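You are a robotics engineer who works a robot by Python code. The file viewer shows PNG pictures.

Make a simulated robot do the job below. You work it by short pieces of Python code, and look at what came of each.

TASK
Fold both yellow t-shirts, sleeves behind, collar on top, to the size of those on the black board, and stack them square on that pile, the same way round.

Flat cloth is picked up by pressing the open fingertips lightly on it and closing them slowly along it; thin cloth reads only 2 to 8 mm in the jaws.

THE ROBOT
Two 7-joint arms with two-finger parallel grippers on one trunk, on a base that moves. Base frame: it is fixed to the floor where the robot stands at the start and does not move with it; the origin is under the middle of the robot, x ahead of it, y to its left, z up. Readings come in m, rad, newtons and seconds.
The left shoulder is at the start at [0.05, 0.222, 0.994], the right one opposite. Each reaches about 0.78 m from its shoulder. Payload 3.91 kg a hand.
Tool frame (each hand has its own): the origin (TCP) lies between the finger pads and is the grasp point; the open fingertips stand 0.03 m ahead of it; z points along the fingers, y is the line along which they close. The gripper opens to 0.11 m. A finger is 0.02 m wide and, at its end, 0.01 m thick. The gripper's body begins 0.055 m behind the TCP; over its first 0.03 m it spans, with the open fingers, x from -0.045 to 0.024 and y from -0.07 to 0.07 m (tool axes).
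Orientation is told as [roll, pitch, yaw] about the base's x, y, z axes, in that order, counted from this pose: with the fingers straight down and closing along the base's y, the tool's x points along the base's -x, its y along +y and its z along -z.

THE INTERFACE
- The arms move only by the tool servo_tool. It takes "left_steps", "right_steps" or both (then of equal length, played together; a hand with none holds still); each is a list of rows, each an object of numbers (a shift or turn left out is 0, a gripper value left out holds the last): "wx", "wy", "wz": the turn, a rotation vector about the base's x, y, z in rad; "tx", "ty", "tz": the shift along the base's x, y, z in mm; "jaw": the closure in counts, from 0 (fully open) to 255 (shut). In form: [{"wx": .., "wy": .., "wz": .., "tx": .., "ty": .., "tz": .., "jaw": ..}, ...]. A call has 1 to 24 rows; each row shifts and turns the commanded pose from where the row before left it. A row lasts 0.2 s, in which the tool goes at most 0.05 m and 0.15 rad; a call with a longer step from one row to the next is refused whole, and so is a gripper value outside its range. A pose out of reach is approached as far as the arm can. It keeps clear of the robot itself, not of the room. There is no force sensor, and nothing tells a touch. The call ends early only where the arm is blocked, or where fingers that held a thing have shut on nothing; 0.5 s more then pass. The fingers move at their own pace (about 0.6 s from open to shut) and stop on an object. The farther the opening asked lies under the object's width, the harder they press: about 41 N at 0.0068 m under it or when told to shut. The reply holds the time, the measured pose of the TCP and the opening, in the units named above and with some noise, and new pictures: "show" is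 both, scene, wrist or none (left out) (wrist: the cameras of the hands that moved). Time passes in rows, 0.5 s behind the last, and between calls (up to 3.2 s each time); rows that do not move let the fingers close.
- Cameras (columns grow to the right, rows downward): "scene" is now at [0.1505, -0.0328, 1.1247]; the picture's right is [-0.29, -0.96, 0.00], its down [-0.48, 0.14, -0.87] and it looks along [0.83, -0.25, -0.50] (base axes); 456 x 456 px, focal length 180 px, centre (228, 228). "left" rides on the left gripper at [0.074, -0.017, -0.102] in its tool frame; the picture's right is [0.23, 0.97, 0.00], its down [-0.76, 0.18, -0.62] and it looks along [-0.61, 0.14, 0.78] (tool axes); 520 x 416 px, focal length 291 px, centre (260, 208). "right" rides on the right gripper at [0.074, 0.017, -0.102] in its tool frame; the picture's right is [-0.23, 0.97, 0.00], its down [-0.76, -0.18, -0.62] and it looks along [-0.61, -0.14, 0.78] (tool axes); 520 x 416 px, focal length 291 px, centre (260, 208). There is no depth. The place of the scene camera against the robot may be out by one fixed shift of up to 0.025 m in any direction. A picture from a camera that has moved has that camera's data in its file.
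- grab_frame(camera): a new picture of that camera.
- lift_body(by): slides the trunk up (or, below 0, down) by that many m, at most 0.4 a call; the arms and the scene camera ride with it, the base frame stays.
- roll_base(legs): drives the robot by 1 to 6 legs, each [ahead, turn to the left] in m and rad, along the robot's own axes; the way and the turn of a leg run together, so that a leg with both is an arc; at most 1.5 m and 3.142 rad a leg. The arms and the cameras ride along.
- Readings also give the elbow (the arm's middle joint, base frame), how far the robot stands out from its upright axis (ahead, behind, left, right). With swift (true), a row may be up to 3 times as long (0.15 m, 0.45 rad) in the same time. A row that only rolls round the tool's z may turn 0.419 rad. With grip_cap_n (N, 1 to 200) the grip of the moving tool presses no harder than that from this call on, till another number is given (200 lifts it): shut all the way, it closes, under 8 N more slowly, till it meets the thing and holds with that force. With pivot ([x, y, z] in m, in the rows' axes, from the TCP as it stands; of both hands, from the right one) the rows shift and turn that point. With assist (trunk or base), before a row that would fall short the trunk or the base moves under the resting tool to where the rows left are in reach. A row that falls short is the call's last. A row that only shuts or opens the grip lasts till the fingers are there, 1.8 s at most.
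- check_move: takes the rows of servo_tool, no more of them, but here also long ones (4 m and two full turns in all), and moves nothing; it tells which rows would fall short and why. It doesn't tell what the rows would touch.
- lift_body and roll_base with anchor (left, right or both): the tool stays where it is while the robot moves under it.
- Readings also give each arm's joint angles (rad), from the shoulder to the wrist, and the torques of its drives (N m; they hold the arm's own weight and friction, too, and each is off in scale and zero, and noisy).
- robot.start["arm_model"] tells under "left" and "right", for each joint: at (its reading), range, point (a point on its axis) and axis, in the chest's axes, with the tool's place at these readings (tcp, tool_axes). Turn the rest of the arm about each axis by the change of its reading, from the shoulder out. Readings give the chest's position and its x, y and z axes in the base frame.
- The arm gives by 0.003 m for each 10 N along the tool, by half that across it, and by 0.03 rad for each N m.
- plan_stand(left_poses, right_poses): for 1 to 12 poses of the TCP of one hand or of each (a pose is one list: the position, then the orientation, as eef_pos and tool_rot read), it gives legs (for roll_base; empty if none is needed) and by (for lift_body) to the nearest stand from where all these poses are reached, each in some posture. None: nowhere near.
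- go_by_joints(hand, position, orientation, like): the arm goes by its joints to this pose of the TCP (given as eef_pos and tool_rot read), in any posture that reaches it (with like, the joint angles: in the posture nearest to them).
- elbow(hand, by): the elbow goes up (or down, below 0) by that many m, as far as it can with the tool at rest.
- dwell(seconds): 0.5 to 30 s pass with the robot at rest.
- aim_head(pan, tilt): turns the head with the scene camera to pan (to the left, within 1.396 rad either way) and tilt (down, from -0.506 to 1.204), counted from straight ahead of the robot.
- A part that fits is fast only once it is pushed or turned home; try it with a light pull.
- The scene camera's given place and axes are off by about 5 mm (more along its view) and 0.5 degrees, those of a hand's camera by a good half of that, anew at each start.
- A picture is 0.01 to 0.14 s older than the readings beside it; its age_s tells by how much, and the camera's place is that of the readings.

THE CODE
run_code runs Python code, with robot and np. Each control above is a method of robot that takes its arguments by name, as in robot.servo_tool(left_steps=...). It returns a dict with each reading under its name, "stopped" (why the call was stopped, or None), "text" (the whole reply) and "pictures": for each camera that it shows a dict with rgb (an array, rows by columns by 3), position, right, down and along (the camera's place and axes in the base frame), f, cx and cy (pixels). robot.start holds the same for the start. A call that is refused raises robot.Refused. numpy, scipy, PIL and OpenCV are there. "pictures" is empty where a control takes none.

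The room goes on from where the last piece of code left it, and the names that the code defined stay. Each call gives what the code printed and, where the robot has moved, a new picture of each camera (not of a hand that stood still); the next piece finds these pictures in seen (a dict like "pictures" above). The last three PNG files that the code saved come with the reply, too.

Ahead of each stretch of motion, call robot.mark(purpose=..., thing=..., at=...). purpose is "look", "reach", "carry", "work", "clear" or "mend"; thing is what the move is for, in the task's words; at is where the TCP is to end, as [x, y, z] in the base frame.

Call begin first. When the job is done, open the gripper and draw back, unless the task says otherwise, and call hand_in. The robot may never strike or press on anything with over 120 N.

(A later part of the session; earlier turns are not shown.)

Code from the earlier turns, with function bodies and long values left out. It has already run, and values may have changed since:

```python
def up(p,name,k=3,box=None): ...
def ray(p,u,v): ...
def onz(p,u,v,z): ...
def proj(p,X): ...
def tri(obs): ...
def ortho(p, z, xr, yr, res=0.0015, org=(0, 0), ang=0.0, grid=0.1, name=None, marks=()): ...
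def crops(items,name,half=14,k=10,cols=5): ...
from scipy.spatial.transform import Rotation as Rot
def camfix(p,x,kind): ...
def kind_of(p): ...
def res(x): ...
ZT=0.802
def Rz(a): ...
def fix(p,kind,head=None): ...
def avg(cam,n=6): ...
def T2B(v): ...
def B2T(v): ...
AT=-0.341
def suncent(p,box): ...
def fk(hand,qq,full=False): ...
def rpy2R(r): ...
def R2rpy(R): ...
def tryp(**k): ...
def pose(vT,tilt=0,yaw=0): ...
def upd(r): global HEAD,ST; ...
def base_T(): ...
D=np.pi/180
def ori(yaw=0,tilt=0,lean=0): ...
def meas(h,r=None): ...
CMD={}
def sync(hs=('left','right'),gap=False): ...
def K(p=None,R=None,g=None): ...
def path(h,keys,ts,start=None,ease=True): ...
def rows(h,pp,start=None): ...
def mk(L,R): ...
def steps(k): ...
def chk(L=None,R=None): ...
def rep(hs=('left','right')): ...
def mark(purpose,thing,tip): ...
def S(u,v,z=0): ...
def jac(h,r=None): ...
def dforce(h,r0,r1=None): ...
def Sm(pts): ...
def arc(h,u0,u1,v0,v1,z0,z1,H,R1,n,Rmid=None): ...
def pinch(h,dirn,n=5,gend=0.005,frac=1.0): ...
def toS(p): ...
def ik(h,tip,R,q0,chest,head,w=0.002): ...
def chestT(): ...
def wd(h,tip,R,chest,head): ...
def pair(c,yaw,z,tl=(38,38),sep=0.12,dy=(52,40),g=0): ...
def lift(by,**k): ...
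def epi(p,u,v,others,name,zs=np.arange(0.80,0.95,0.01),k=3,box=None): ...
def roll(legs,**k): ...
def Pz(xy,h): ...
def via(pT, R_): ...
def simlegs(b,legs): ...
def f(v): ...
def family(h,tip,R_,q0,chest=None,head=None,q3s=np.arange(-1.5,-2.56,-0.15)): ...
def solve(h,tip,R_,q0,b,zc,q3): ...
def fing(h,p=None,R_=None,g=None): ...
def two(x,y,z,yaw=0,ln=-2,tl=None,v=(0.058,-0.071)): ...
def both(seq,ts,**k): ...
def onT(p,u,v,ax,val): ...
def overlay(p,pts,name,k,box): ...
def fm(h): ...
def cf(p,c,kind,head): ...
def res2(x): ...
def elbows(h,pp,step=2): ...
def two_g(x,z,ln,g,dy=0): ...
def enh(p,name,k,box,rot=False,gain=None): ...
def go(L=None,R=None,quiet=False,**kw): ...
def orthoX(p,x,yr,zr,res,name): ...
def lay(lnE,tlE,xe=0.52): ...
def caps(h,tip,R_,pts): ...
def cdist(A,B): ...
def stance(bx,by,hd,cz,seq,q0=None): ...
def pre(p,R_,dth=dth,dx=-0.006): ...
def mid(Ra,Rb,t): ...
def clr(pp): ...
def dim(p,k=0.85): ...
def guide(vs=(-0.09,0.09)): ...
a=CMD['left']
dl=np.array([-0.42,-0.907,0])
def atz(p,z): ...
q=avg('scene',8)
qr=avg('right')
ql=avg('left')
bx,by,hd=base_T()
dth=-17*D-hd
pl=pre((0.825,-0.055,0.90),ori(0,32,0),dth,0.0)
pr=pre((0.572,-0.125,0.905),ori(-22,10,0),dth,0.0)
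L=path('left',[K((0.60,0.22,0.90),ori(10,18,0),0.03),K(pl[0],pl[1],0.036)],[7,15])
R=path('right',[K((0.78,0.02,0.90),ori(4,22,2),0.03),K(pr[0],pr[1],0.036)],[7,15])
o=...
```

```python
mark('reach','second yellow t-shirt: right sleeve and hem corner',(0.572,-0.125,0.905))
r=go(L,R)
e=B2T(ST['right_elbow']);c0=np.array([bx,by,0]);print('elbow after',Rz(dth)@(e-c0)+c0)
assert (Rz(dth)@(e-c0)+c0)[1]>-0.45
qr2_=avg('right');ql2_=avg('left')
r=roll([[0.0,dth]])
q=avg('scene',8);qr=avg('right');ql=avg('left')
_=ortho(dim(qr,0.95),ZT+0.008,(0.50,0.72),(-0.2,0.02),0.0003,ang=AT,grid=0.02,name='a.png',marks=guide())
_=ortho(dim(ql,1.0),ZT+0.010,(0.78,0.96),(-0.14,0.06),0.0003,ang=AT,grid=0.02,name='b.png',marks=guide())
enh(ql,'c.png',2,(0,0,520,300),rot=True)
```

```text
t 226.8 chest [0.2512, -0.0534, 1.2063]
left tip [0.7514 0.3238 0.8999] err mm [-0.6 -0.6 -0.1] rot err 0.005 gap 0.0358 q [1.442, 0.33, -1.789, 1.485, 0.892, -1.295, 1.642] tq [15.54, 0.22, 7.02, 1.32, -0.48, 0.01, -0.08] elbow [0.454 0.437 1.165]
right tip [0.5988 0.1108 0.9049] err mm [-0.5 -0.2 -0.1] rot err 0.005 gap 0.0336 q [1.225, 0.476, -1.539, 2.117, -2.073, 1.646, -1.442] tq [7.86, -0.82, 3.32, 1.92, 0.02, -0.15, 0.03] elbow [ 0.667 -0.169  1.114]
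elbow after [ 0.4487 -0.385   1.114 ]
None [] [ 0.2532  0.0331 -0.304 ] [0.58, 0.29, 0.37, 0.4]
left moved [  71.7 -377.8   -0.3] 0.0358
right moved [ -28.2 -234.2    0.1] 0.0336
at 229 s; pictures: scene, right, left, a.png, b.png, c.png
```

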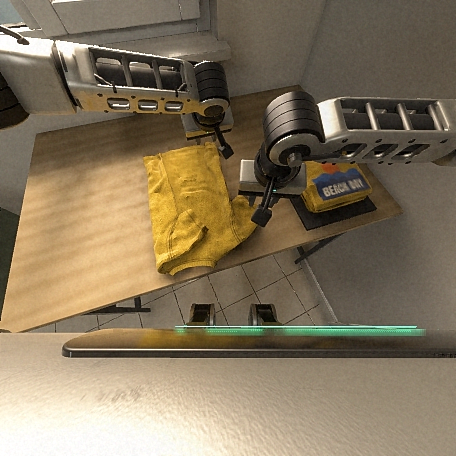

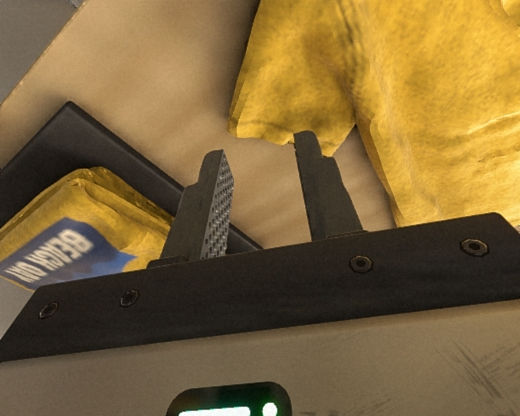

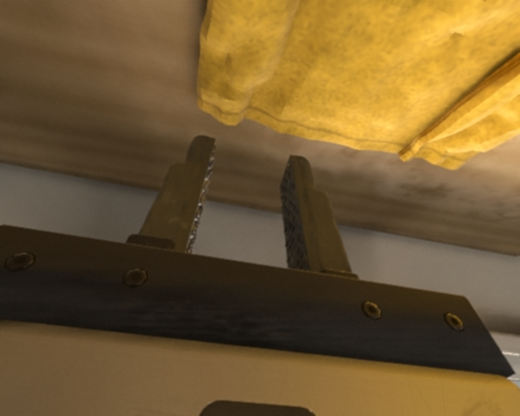

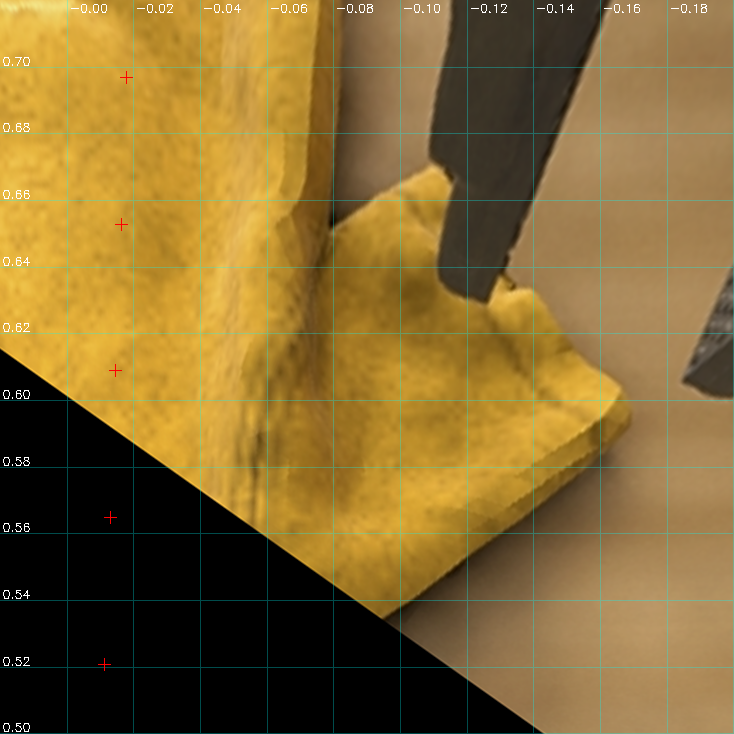

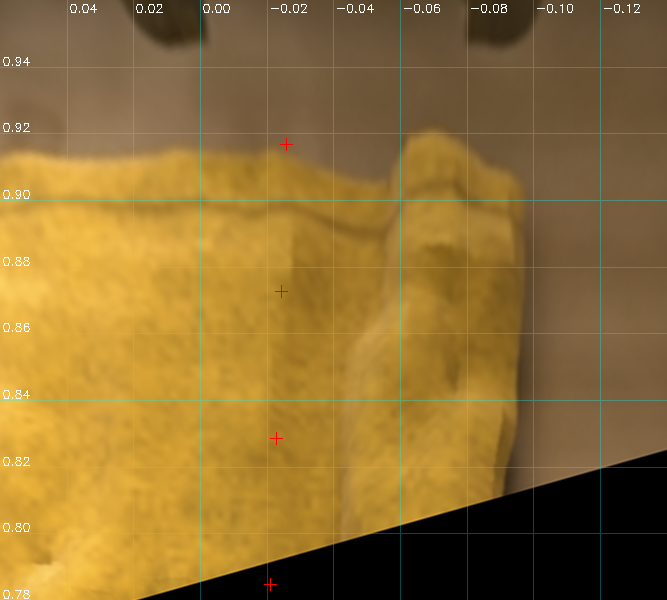

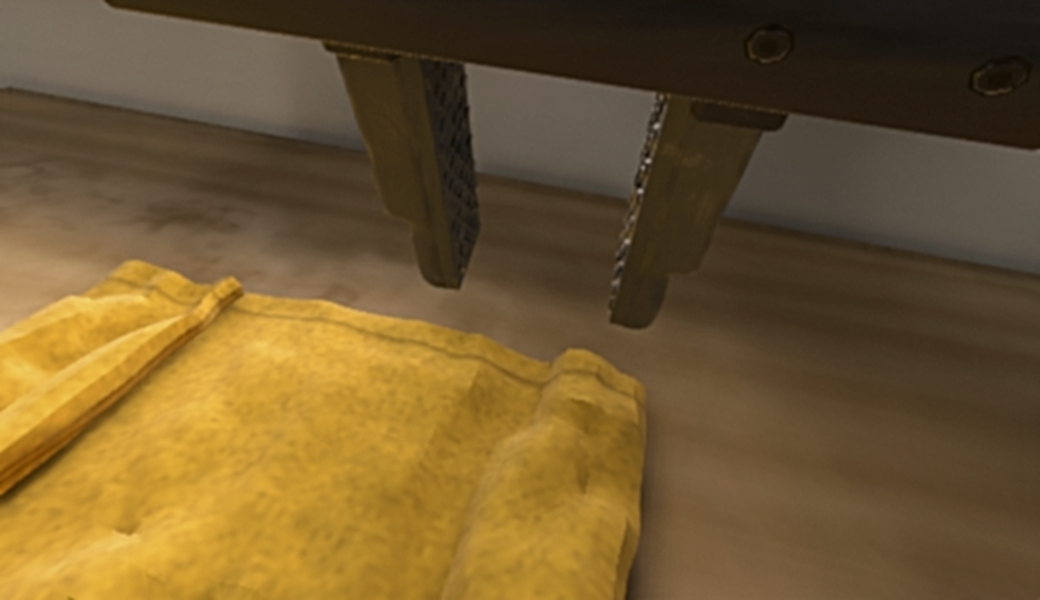

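```python
Rl=ori(0,34,0);Rr=ori(0,5,0)
pl_=np.array([0.898,-0.0785,ZT+0.01*np.sin(34*D)-0.001]);pr_=np.array([0.604,-0.130,ZT+0.01*np.sin(5*D)-0.001])
L=path('left',[K(pl_+[-0.008,0.002,0.04],Rl,0.037),K(pl_+[0,0,0.008],Rl,0.037),K(pl_,Rl,0.037)],[4,7,9])
R=path('right',[K(pr_+[-0.003,0.0,0.04],Rr,0.035),K(pr_+[0,0,0.008],Rr,0.035),K(pr_,Rr,0.035)],[4,7,9])
print(clr(L),clr(R),steps(mk(L,R)))
o,_=stance(*base_T()[:2],base_T()[2]/D,1.207,[((pl_,Rl),(pr_,Rr)),(((0.898,-0.03,0.835),ori(0,34,-18)),((0.60,-0.02,0.89),ori(0,5,-8))),(((0.898,0.005,0.825),ori(0,34,-35)),((0.60,0.069,0.83),ori(0,5,-16))),(((0.898,0.05,0.825),ori(0,34,-8)),((0.59,0.115,0.82),ori(0,5,0)))],{h:np.array(ST[h+'_joint angles']) for h in CMD});print(o,_)
r=go(L,R)
qr=avg('right');ql=avg('left')
enh(ql,'b.png',2,(0,0,520,300),rot=True);enh(qr,'c.png',2,(0,0,520,300),rot=True)
```

```text
42 82 {'left_steps': (np.float64(26.1), np.float64(0.012), 9), 'right_steps': (np.float64(21.0), np.float64(0.131), 9)}
[(0.0, 0.56, 0.79, 0.0, 0.4, 1.77, 0.085, -0.37), (0.0, 0.5, 1.26, 0.0, 0.41, 1.71, 0.068, -0.27), (0.0, 0.48, 1.34, 0.0, 0.5, 1.23, 0.045, -0.14), (0.0, 0.48, 1.36, 0.0, 0.49, 1.32, 0.055, -0.16)] {'left': array([ 1.2446,  0.6072, -1.7441,  1.3618,  0.7351, -0.8774,  1.5073]), 'right': array([ 1.0785, -0.3082, -1.7066,  1.3238, -2.117 ,  1.4665, -1.7522])}
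t 231.3 chest [0.2509, -0.0532, 1.2072]
left tip [ 0.8977 -0.0787  0.8076] err mm [-0.3 -0.2  1. ] rot err 0.006 gap 0.0358 q [1.246, 0.059, -1.824, 0.798, 0.869, -0.958, 1.417] tq [15.14, -1.06, 4.66, 0.58, -0.13, 0.21, -0.07] elbow [0.637 0.146 1.107]
right tip [ 0.6036 -0.1306  0.8028] err mm [-0.4 -0.6  0.9] rot err 0.004 gap 0.0336 q [1.124, 0.445, -1.674, 1.778, -2.114, 1.342, -2.023] tq [7.11, -1.77, 2.89, 2.33, 0.06, -0.22, 0.12] elbow [ 0.442 -0.373  1.085]
at 231 s; pictures: scene, right, left, b.png, c.png
```

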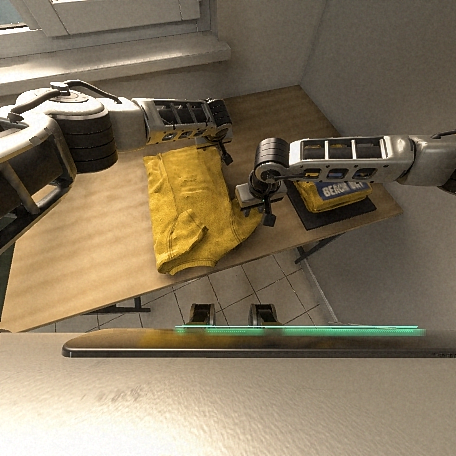

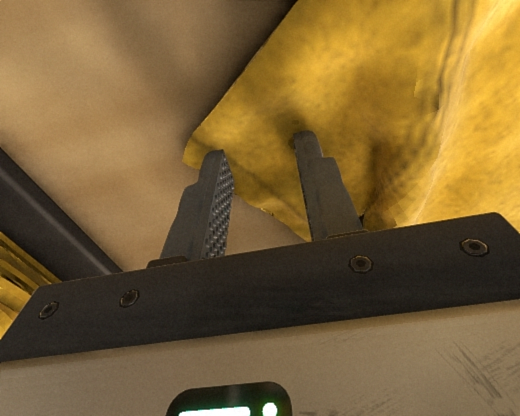

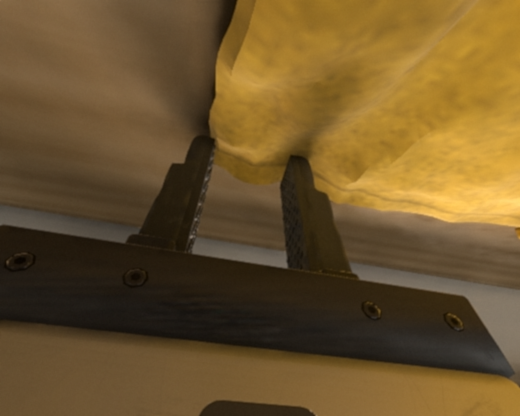

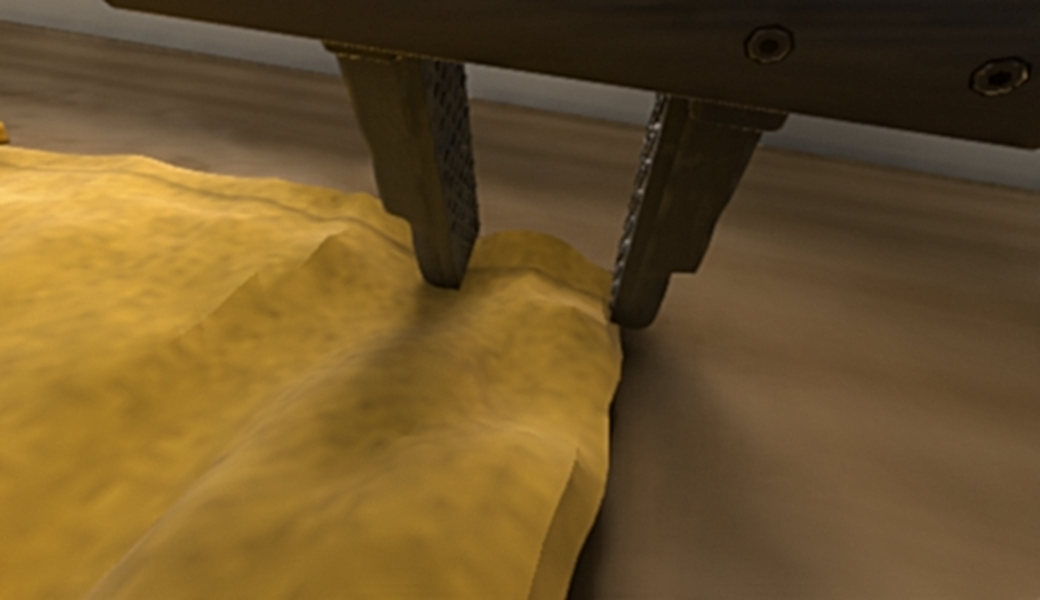

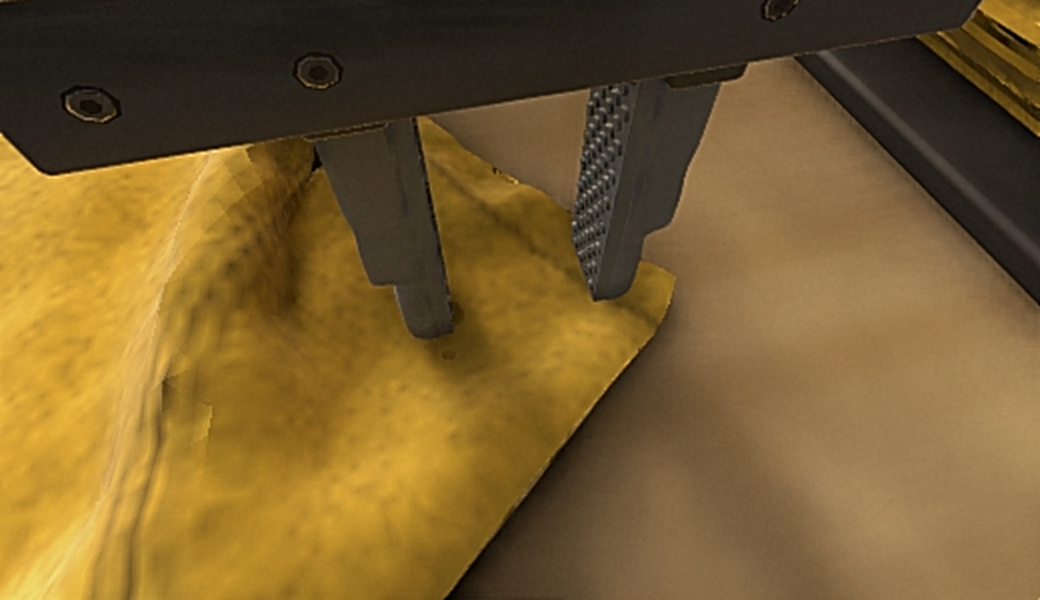

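```python
L=pinch('left',(0,1,0),5);R=pinch('right',(0,1,0),5,frac=0.9)
r=go(L,R)
qr=avg('right');ql=avg('left')
enh(ql,'b.png',2,(0,0,520,300),rot=True);enh(qr,'c.png',2,(0,0,520,300),rot=True)
print(toS(CMD['left'][0]),toS(CMD['right'][0]))
```

```text
t 233.1 chest [0.2508, -0.0533, 1.207]
left tip [ 0.8979 -0.063   0.8077] err mm [-0.1 -0.5  1.1] rot err 0.005 gap 0.0042 q [1.255, 0.124, -1.826, 0.881, 0.852, -0.967, 1.443] tq [15.46, 0.12, 5.19, 0.17, -0.2, -0.12, -0.15] elbow [0.642 0.164 1.11 ]
right tip [ 0.6036 -0.1172  0.8027] err mm [-0.4 -0.7  0.8] rot err 0.006 gap 0.0022 q [1.121, 0.407, -1.676, 1.77, -2.122, 1.356, -1.993] tq [7.41, -1.65, 2.9, 2.44, 0.11, -0.35, 0.07] elbow [ 0.448 -0.363  1.083]
[0.0173 0.1272 0.0046] [ 0.3091  0.1921 -0.0001]
at 233 s; pictures: scene, right, left, b.png, c.png
```

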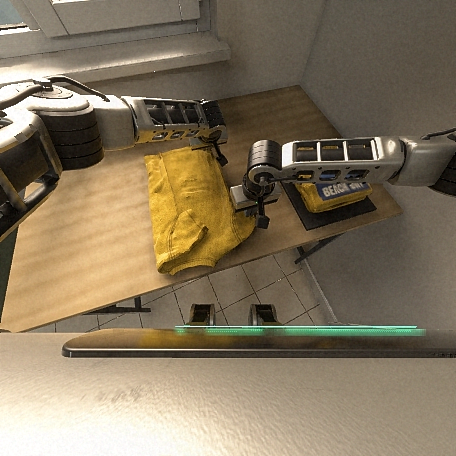

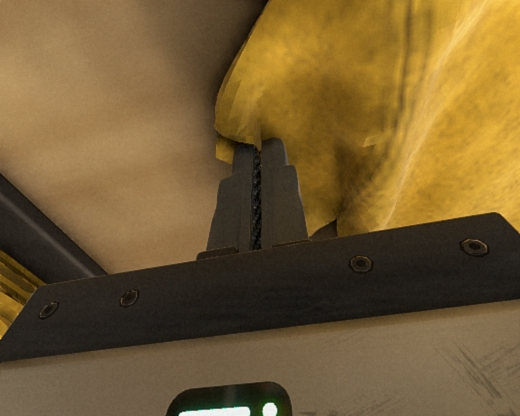

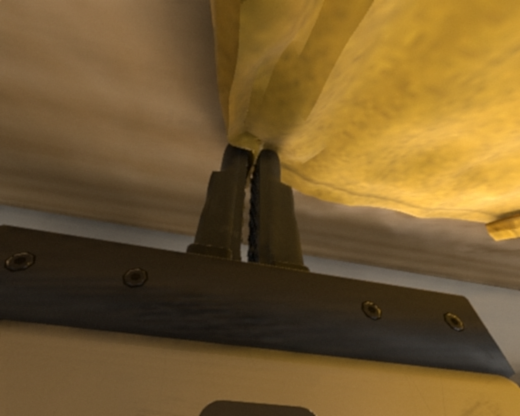

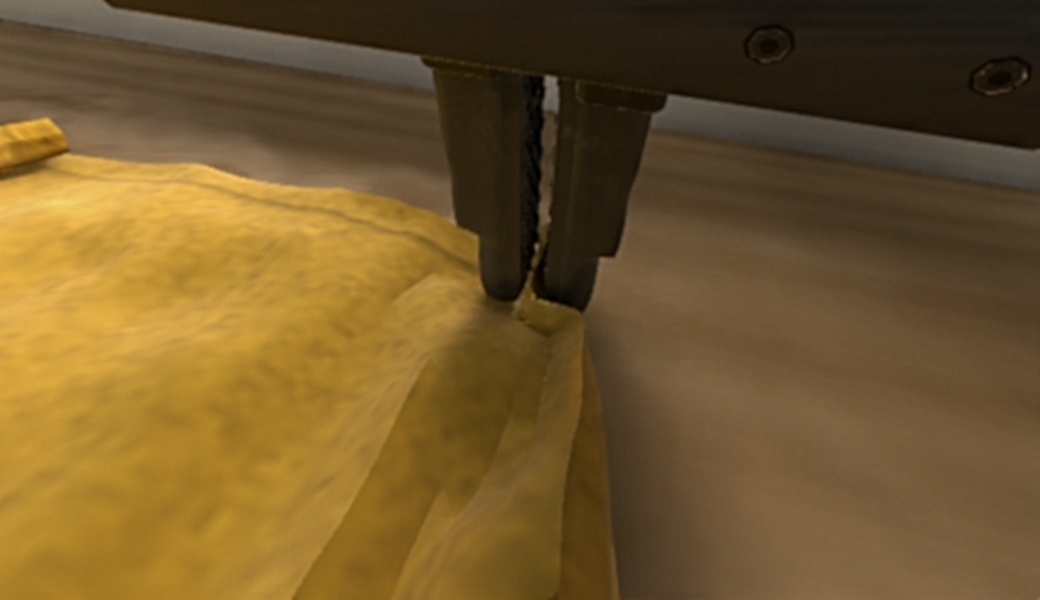

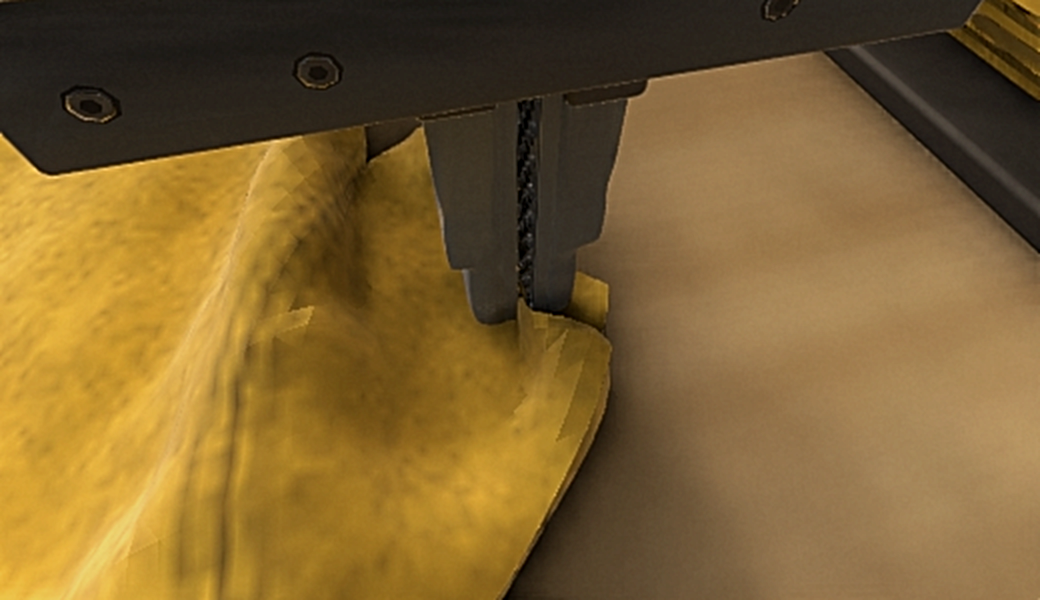

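```python
L=arc('left',0.0173,0.019,0.1272,0.060,0.005,0.021,0.023,ori(0,34,-35),14)
R=arc('right',0.3091,0.316,0.1921,0.006,0.0,0.031,0.080,ori(0,5,-16),14)
print(clr(L),clr(R),steps(mk(L,R)))
mark('work','second yellow t-shirt: fold the right side behind',R[-1][0])
r=go(L,R)
q=avg('scene',8);qr=avg('right');ql=avg('left')
_=ortho(q,ZT+0.01,(0.42,1.0),(-0.17,0.27),0.0006,ang=AT,grid=0.05,name='a.png',marks=guide())
overlay(qr,[S(u,0.09,0.008) for u in np.arange(0,0.45,0.04)],'b.png',2,(0,0,520,330))
overlay(ql,[S(u,0.09,0.008) for u in np.arange(0,0.2,0.02)],'c.png',2,(0,0,520,330))
```

```text
27 91 {'left_steps': (np.float64(10.9), np.float64(0.054), 14), 'right_steps': (np.float64(27.4), np.float64(0.025), 14)}
t 236.6 chest [0.2512, -0.0535, 1.2065]
left tip [0.8988 0.0046 0.823 ] err mm [ 0.  -0.2  0. ] rot err 0.003 gap 0.0039 q [1.127, 0.66, -1.669, 1.33, 0.653, -0.419, 1.738] tq [14.96, 1.43, 6.87, 1.98, -0.07, 0.42, -0.13] elbow [0.63  0.324 1.099]
right tip [0.6041 0.0697 0.8331] err mm [0.2 0.  0.1] rot err 0.004 gap 0.0022 q [1.169, -0.382, -1.775, 1.22, -2.047, 1.662, -1.777] tq [6.92, -5.26, 3.04, 1.96, 0.09, 0.49, 0.0] elbow [ 0.509 -0.143  1.098]
at 237 s; pictures: scene, right, left, a.png, b.png, c.png
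```

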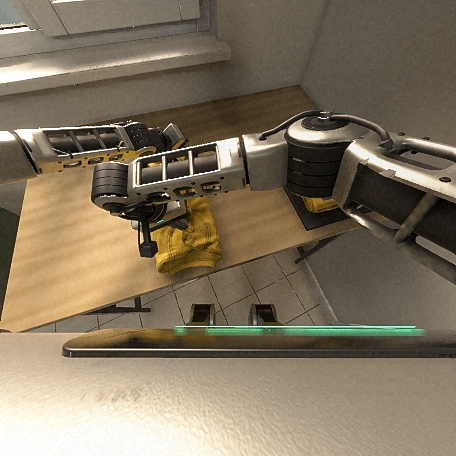

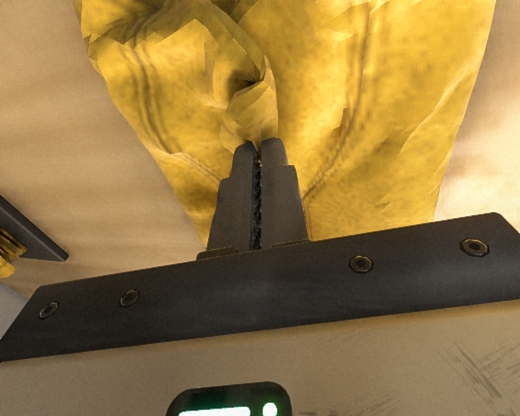

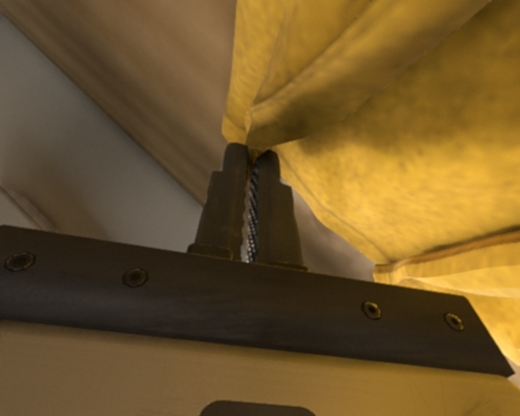

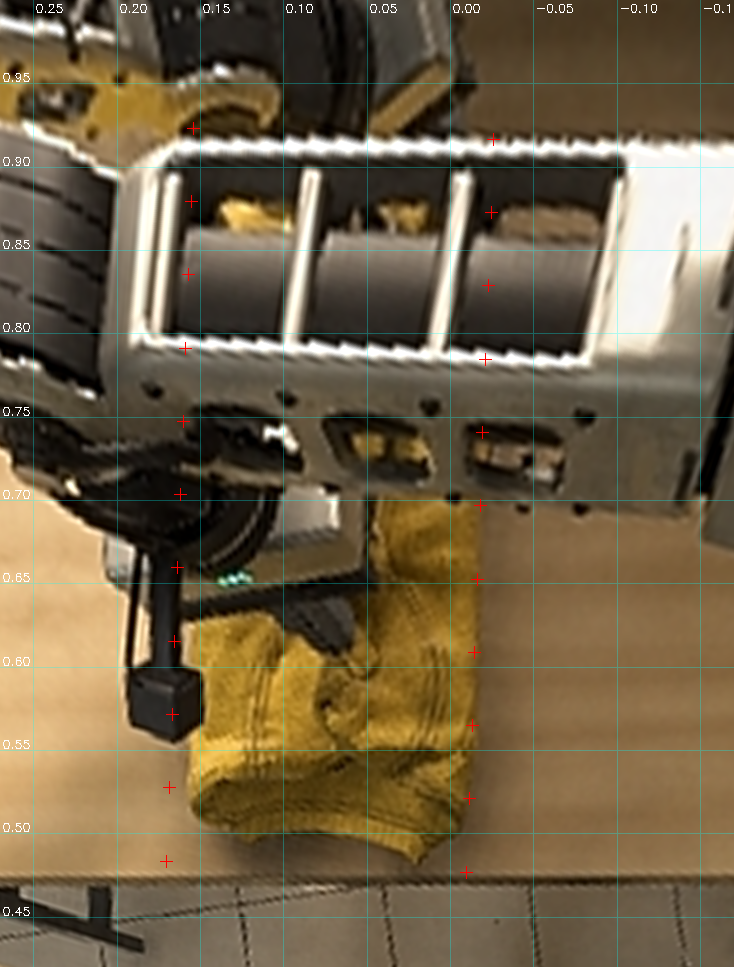

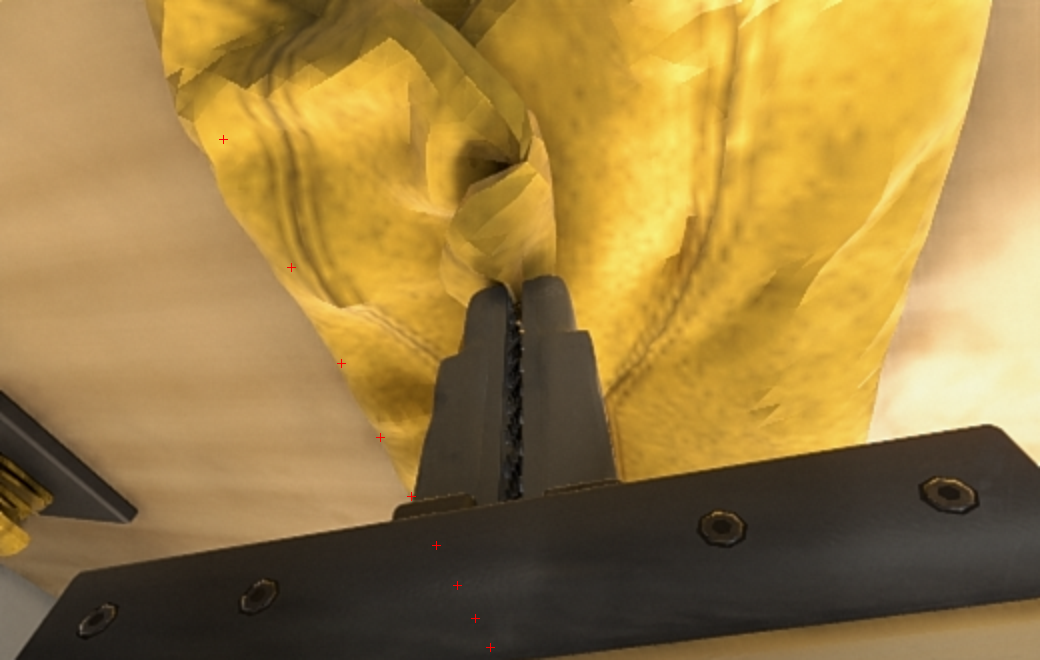

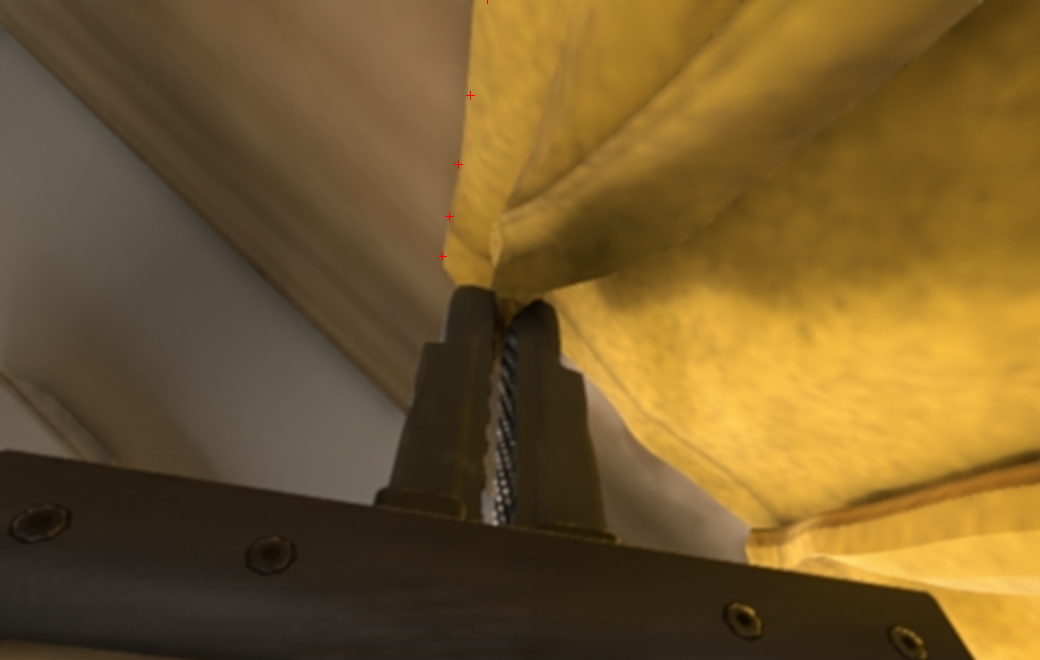

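```python
b=CMD['right'];dr=np.array([-0.12,0.993,0])
R=path('right',[K(atz(b[0]+0.002*dr,0.026),ori(0,5,-14),0),K(atz(b[0]+0.006*dr,0.0235),ori(0,5,-9),0.02),K(atz(b[0]+0.025*dr,0.0195),ori(0,5,0),0.02),K(atz(b[0]+0.055*dr,0.0195),ori(0,5,5),0.02),K(atz(b[0]+0.064*dr,0.04),ori(0,5,5),0.02),K(atz(b[0]+[-0.025,0.03,0],0.09),ori(-10,8,4),0.025)],[2,4,7,10,12,15])
L=path('left',[K(S(0.019,0.054,0.020),ori(0,34,-35),0),K(S(0.019,0.051,0.0225),ori(0,34,-30),0.02),K(S(0.019,0.036,0.018),ori(0,34,-14),0.02),K(S(0.019,0.006,0.0155),ori(0,34,-5),0.02),K(S(0.026,-0.006,0.036),ori(0,33,-4),0.02),K(S(0.05,-0.02,0.08),ori(0,30,-2),0.025)],[2,4,7,10,12,15])
for h,pp in (('left',L),('right',R)):
    print(h,[tuple(int(1000*(min(c[2] for c in f_)-ZT)) for f_ in fing(h,p_,R_,max(g,0.003))) for p_,R_,g in pp])
o,_=stance(*base_T()[:2],base_T()[2]/D,1.2065,[((l[0],l[1]),(r_[0],r_[1])) for l,r_ in zip(L,R)],{h:np.array(ST[h+'_joint angles']) for h in CMD})
print(clr(L),clr(R),steps(mk(L,R)),[x[6] for x in o])
mark('work','second yellow t-shirt: stroke the right flap flat',R[9][0])
r=go(L,R)
q=avg('scene',8);qr=avg('right');ql=avg('left')
_=ortho(qr,ZT+0.015,(0.50,0.80),(-0.06,0.2),0.0004,ang=AT,grid=0.02,name='a.png',marks=guide())
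enh(ql,'b.png',2,(0,0,520,300),rot=True);enh(qr,'c.png',2,(0,0,520,300),gain=0.95,rot=True)
```

```text
left [(9, 16), (8, 16), (8, 19), (7, 22), (7, 20), (7, 17), (7, 14), (7, 13), (7, 11), (8, 10), (15, 18), (29, 31), (45, 46), (62, 64), (74, 75)]
right [(24, 28), (22, 25), (20, 24), (19, 24), (18, 22), (18, 19), (18, 18), (19, 17), (19, 17), (19, 16), (26, 24), (40, 37), (57, 54), (76, 74), (89, 87)]
26 89 {'left_steps': (np.float64(20.6), np.float64(0.107), 15), 'right_steps': (np.float64(25.8), np.float64(0.083), 15)} [0.045, 0.048, 0.052, 0.055, 0.055, 0.055, 0.055, 0.055, 0.055, 0.055, 0.055, 0.055, 0.064, 0.08, 0.091]
t 240.1 chest [0.2512, -0.0534, 1.2065]
left tip [0.8709 0.0859 0.8821] err mm [0.1 0.1 0.1] rot err 0.006 gap 0.0238 q [1.445, 0.728, -1.834, 1.593, 0.922, -1.058, 1.436] tq [13.92, -0.09, 7.28, 0.63, -0.35, 0.1, -0.08] elbow [0.645 0.337 1.172]
right tip [0.5789 0.0988 0.8924] err mm [-0.1 -0.9  0.4] rot err 0.002 gap 0.026 q [1.185, -0.199, -1.602, 1.634, -2.093, 1.587, -1.445] tq [7.25, -4.26, 4.01, 2.33, 0.05, -0.06, 0.12] elbow [ 0.514 -0.198  1.097]
at 240 s; pictures: scene, right, left, a.png, b.png, c.png
```

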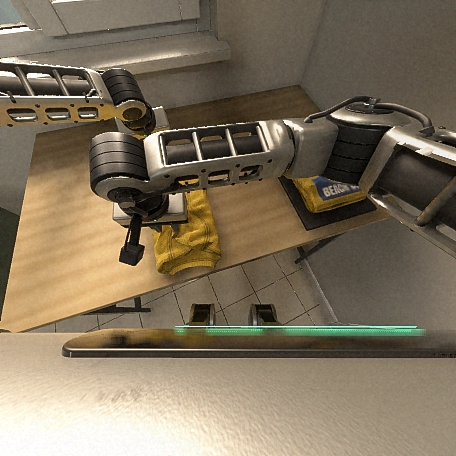

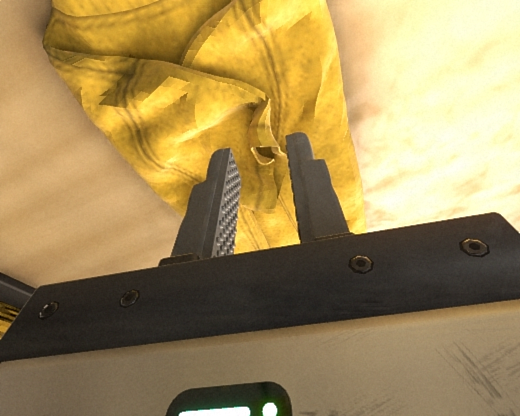

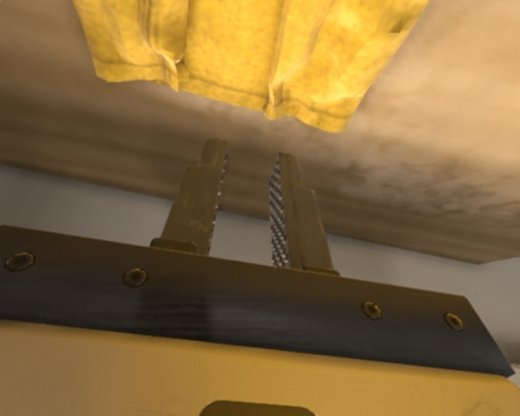

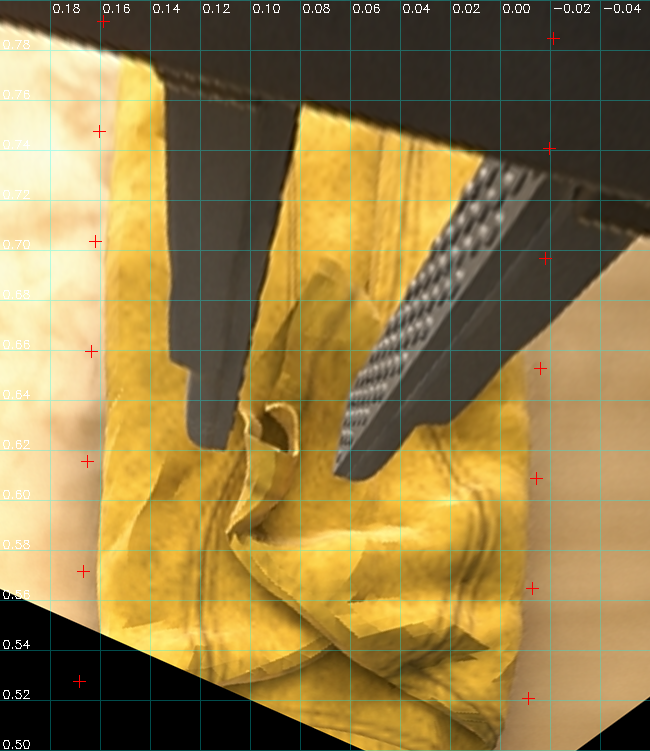

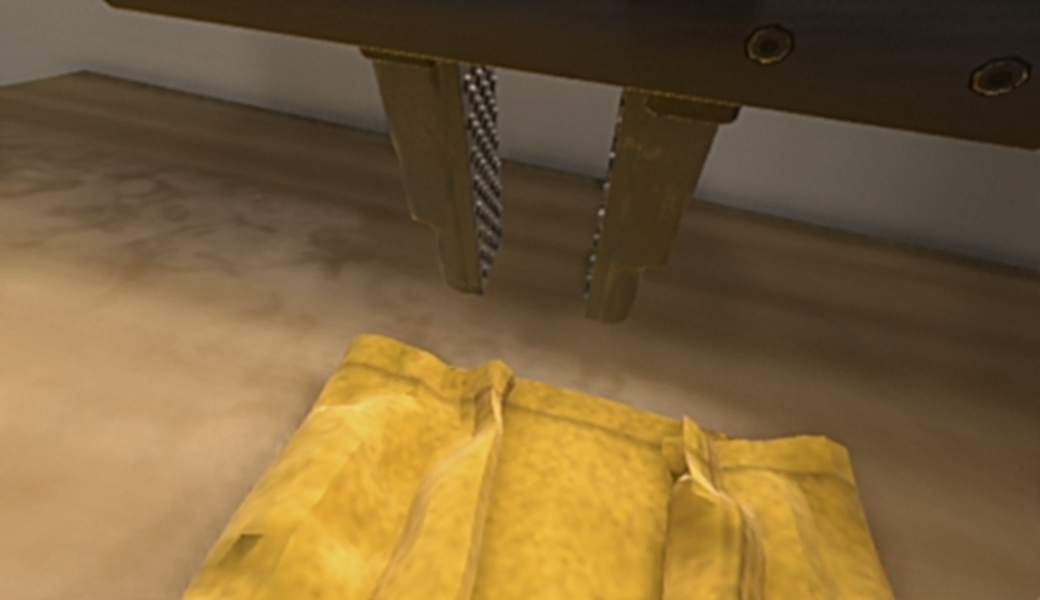

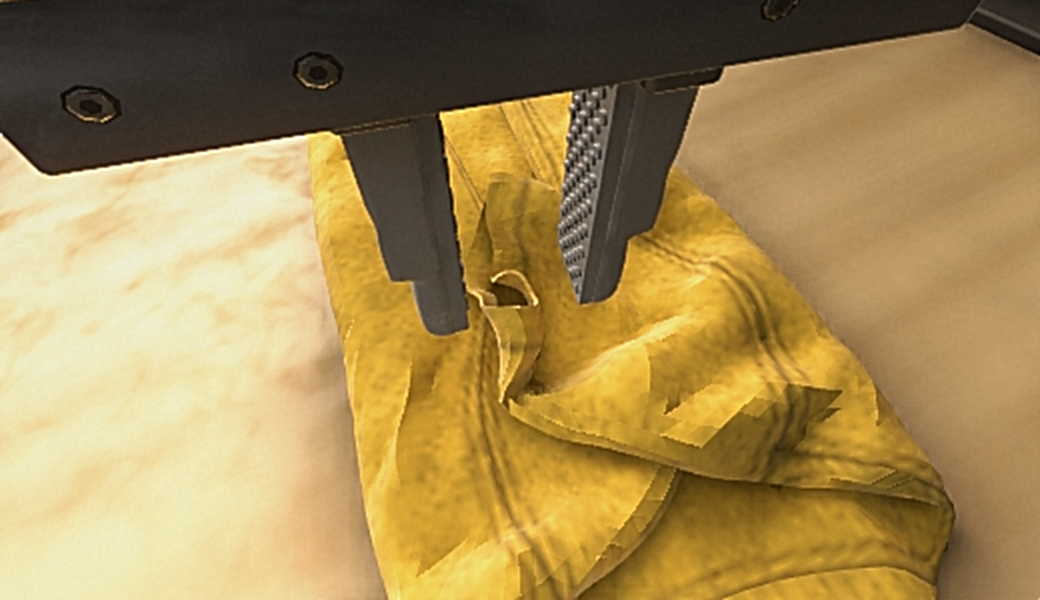

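```python
qr3_,ql3_=qr,ql
_=ortho(q,ZT+0.012,(0.45,0.65),(-0.05,0.21),0.0003,ang=AT,grid=0.02,name='a.png')
_=ortho(ql,ZT+0.008,(0.80,0.95),(-0.06,0.19),0.0003,ang=AT,grid=0.02,name='b.png')
def orw(yaw,tilt,back):
    "hand with yaw and tilt, then swung about the table's Y so that the fingers point back towards the robot"
    return Rot.from_euler('y',back*D).as_matrix()@ori(yaw,tilt,0)
print(orw(-118,24,15)[:,2])
seq=[(((0.527,0.143,ZT),orw(-118,24,0)),((0.524,0.014,ZT),orw(-62,-24,0))),
     (((0.53,0.135,ZT+0.10),orw(-112,26,-5)),((0.53,0.015,ZT+0.10),orw(-68,-26,-5))),
     (((0.535,0.135,ZT+0.19),orw(-108,28,-5)),((0.535,0.012,ZT+0.19),orw(-72,-28,-5))),
     (((0.63,0.133,ZT+0.11),orw(-100,24,5)),((0.63,0.01,ZT+0.11),orw(-80,-24,5))),
     (((0.715,0.13,ZT+0.028),orw(-90,22,20)),((0.715,0.006,ZT+0.028),orw(-90,-20,20))),
     (((0.76,0.13,ZT+0.028),orw(-90,22,0)),((0.76,0.006,ZT+0.028),orw(-90,-16,0)))]
for bx,hd,cz in [(0.253,-17,1.206),(0.26,-6,1.206),(0.27,3,1.206),(0.255,3,1.206)]:
    q0={'left':np.array([1.4,0.9,-1.8,2.2,1.0,-1.0,-0.5]),'right':np.array([1.2,0.5,-1.6,2.1,-2.0,1.5,-0.6])}
    o,qq=stance(bx,0.033,hd,cz,seq,q0);print(bx,hd,o,np.round(qq['left'],1),np.round(qq['right'],1))
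```

```text
[-0.4209 -0.3591 -0.833 ]
0.253 -17 [(0.0, 0.29, 2.25, 0.0, 0.41, 1.74, 0.08, -0.32), (0.01, 0.21, 2.49, 0.0, 0.35, 2.0, 0.08, -0.35), (0.029, 0.19, 2.49, 0.0, 0.33, 2.07, 0.083, -0.35), (0.0, 0.31, 2.16, 0.0, 0.45, 1.52, 0.08, -0.31), (0.0, 0.46, 1.49, 0.004, 0.59, 0.23, 0.068, -0.14), (0.0, 0.43, 1.63, 0.0, 0.57, 0.66, 0.058, -0.2)] [ 1.2  1.  -1.6  1.6  1.6 -0.9 -0.8] [ 1.2 -0.2 -1.5  0.7 -1.6  1.2 -1. ]
0.26 -6 [(0.0, 0.31, 2.16, 0.0, 0.37, 1.92, 0.08, -0.34), (0.0, 0.24, 2.43, 0.0, 0.31, 2.18, 0.08, -0.36), (0.005, 0.22, 2.49, 0.0, 0.28, 2.27, 0.083, -0.37), (0.0, 0.34, 2.02, 0.0, 0.4, 1.76, 0.08, -0.33), (0.0, 0.49, 1.31, 0.0, 0.55, 0.89, 0.068, -0.23), (0.0, 0.46, 1.47, 0.0, 0.52, 1.1, 0.058, -0.25)] [ 1.3  0.7 -1.7  1.5  1.7 -1.  -0.8] [ 1.1  0.2 -1.4  1.1 -1.8  1.2 -0.8]
0.27 3 [(0.0, 0.33, 2.07, 0.0, 0.33, 2.07, 0.08, -0.35), (0.0, 0.26, 2.34, 0.0, 0.27, 2.34, 0.08, -0.36), (0.0, 0.24, 2.42, 0.0, 0.24, 2.43, 0.083, -0.37), (0.0, 0.37, 1.92, 0.0, 0.36, 1.95, 0.08, -0.35), (0.0, 0.51, 1.15, 0.0, 0.5, 1.22, 0.068, -0.27), (0.0, 0.49, 1.33, 0.0, 0.48, 1.38, 0.058, -0.28)] [ 1.3  0.5 -1.7  1.3  1.7 -1.  -0.9] [ 1.1  0.4 -1.4  1.4 -1.8  1.2 -0.6]
0.255 3 [(0.0, 0.34, 2.02, 0.0, 0.34, 2.03, 0.08, -0.34), (0.0, 0.28, 2.29, 0.0, 0.28, 2.29, 0.08, -0.36), (0.0, 0.26, 2.37, 0.0, 0.25, 2.38, 0.083, -0.37), (0.0, 0.38, 1.85, 0.0, 0.38, 1.89, 0.08, -0.34), (0.0, 0.53, 1.05, 0.0, 0.52, 1.13, 0.068, -0.26), (0.0, 0.5, 1.24, 0.0, 0.49, 1.3, 0.058, -0.27)] [ 1.3  0.5 -1.6  1.2  1.7 -1.  -0.9] [ 1.1  0.4 -1.4  1.3 -1.8  1.2 -0.7]
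at 240 s; pictures: a.png, b.png
```

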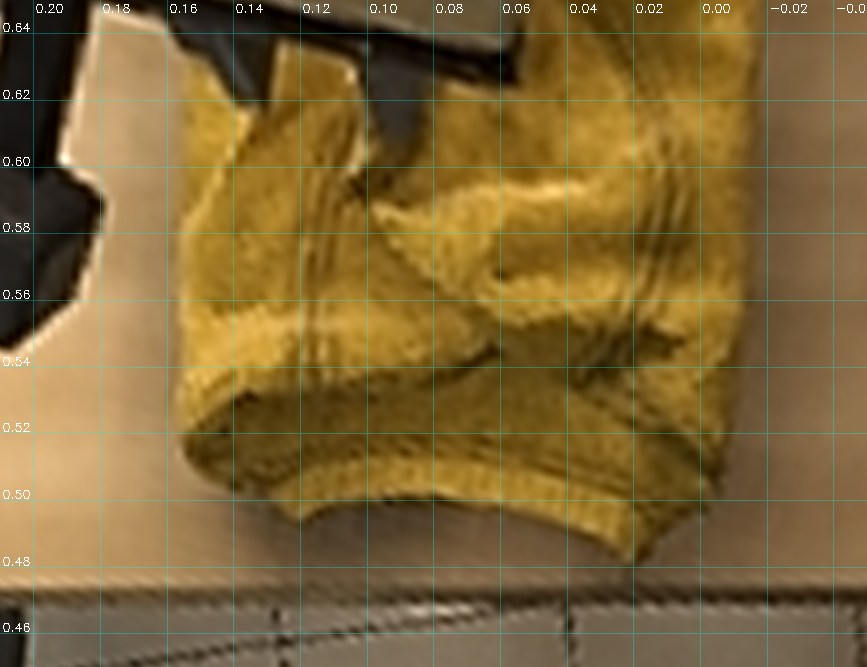

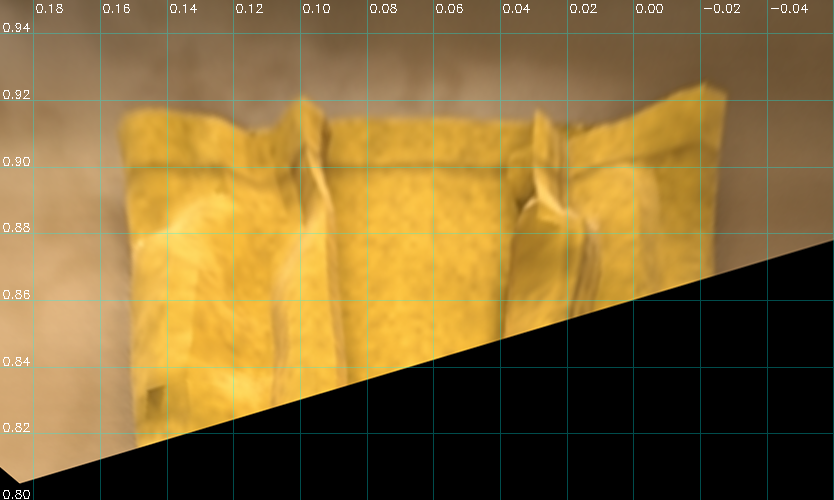

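```python
rep()
bx,by,hd=base_T();dth=3*D-hd
def orw(yaw,tilt,back): return Rot.from_euler('y',back*D).as_matrix()@ori(yaw,tilt,0)
pl=pre((0.525,0.152,0.885),orw(-116,24,0),dth,0.004);pr=pre((0.52,0.003,0.885),orw(-64,-24,0),dth,0.004)
print(pl[0],pr[0])
a=CMD['left'];b=CMD['right']
L=path('left',[K((0.75,0.125,0.905),mid(a[1],pl[1],0.42),0.032),K(pl[0],pl[1],0.04)],[9,21])
R=path('right',[K((0.52,-0.02,0.895),mid(b[1],pr[1],0.55),0.034),K(pr[0],pr[1],0.04)],[9,21])
o,_=stance(bx,by,hd/D,1.2065,[((l[0],l[1]),(r_[0],r_[1])) for l,r_ in zip(L,R)],{h:np.array(ST[h+'_joint angles']) for h in CMD})
print([x[6] for x in o],[x[7] for x in o],[x[2] for x in o]);print(steps(mk(L,R)),robot.check_move(**mk(L,R))['text'],clr(L),clr(R))
```

```text
left tip [0.8709 0.0859 0.8821] err mm [0.1 0.1 0.1] rot err 0.006 gap 0.0238 q [1.445, 0.728, -1.834, 1.593, 0.922, -1.058, 1.436] tq [13.92, -0.09, 7.28, 0.63, -0.35, 0.1, -0.08] elbow [0.645 0.337 1.172]
right tip [0.5789 0.0988 0.8924] err mm [-0.1 -0.9  0.4] rot err 0.002 gap 0.026 q [1.185, -0.199, -1.602, 1.634, -2.093, 1.587, -1.445] tq [7.25, -4.26, 4.01, 2.33, 0.05, -0.06, 0.12] elbow [ 0.514 -0.198  1.097]
[0.5463 0.0521 0.885 ] [ 0.4896 -0.0858  0.885 ]
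[0.09, 0.082, 0.08, 0.09, 0.11, 0.112, 0.115, 0.122, 0.129, 0.135, 0.141, 0.146, 0.151, 0.156, 0.151, 0.145, 0.14, 0.131, 0.119, 0.108, 0.099] [-0.21, -0.22, -0.24, -0.26, -0.28, -0.29, -0.31, -0.33, -0.34, -0.35, -0.36, -0.37, -0.38, -0.39, -0.39, -0.4, -0.41, -0.41, -0.41, -0.42, -0.42] [1.64, 1.7, 1.76, 1.83, 1.88, 1.93, 1.98, 2.01, 2.03, 2.06, 2.08, 2.1, 2.12, 2.15, 2.17, 2.18, 2.2, 2.21, 2.22, 2.22, 2.22]
{'left_steps': (np.float64(20.7), np.float64(0.141), 21), 'right_steps': (np.float64(18.5), np.float64(0.101), 21)} every row is in reach 129 142
at 240 s; pictures: scene
```

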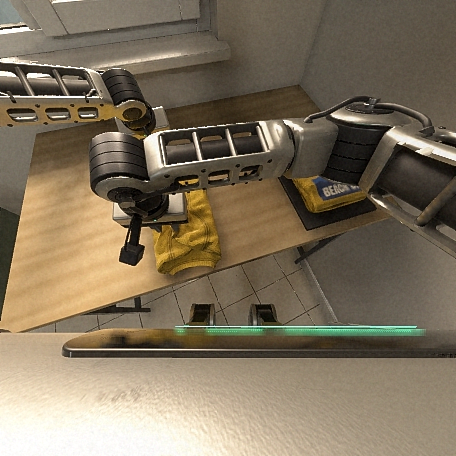

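```python
mark('reach','second yellow t-shirt: shoulder corners of the strip',(0.525,0.152,0.885))
r=go(L,R)
qr4_=avg('right');ql4_=avg('left')
r=roll([[0.004,dth]])
q=avg('scene',8);qr=avg('right');ql=avg('left')
_=ortho(q,ZT+0.012,(0.45,0.97),(-0.1,0.25),0.0006,ang=AT,grid=0.05,name='a.png')
_=ortho(ql,ZT+0.012,(0.46,0.62),(-0.04,0.20),0.0003,ang=AT,grid=0.02,name='b.png')
_=ortho(qr,ZT+0.012,(0.46,0.62),(-0.04,0.20),0.0003,ang=AT,grid=0.02,name='c.png')
```

```text
t 244.7 chest [0.2512, -0.0536, 1.2061]
left tip [0.5457 0.0519 0.8849] err mm [-0.6 -0.2 -0.1] rot err 0.003 gap 0.0386 q [1.56, 0.887, -2.037, 2.227, 1.592, -0.899, -0.848] tq [9.61, -0.15, 5.83, 2.36, 0.2, 0.37, -0.07] elbow [0.626 0.38  1.195]
right tip [ 0.4895 -0.0859  0.8854] err mm [-0.1 -0.1  0.4] rot err 0.002 gap 0.0381 q [0.766, 0.71, -1.199, 2.251, -1.92, 1.422, -0.599] tq [5.72, 0.64, 2.74, 3.36, 0.36, -0.62, 0.05] elbow [ 0.346 -0.415  1.04 ]
None [] [0.2612 0.0305 0.047 ] [0.37, 0.29, 0.51, 0.47]
left moved [-19.8  97.   -0. ] 0.0386
right moved [30.6 85.7  0.3] 0.0381
at 246 s; pictures: scene, right, left, a.png, b.png, c.png
```

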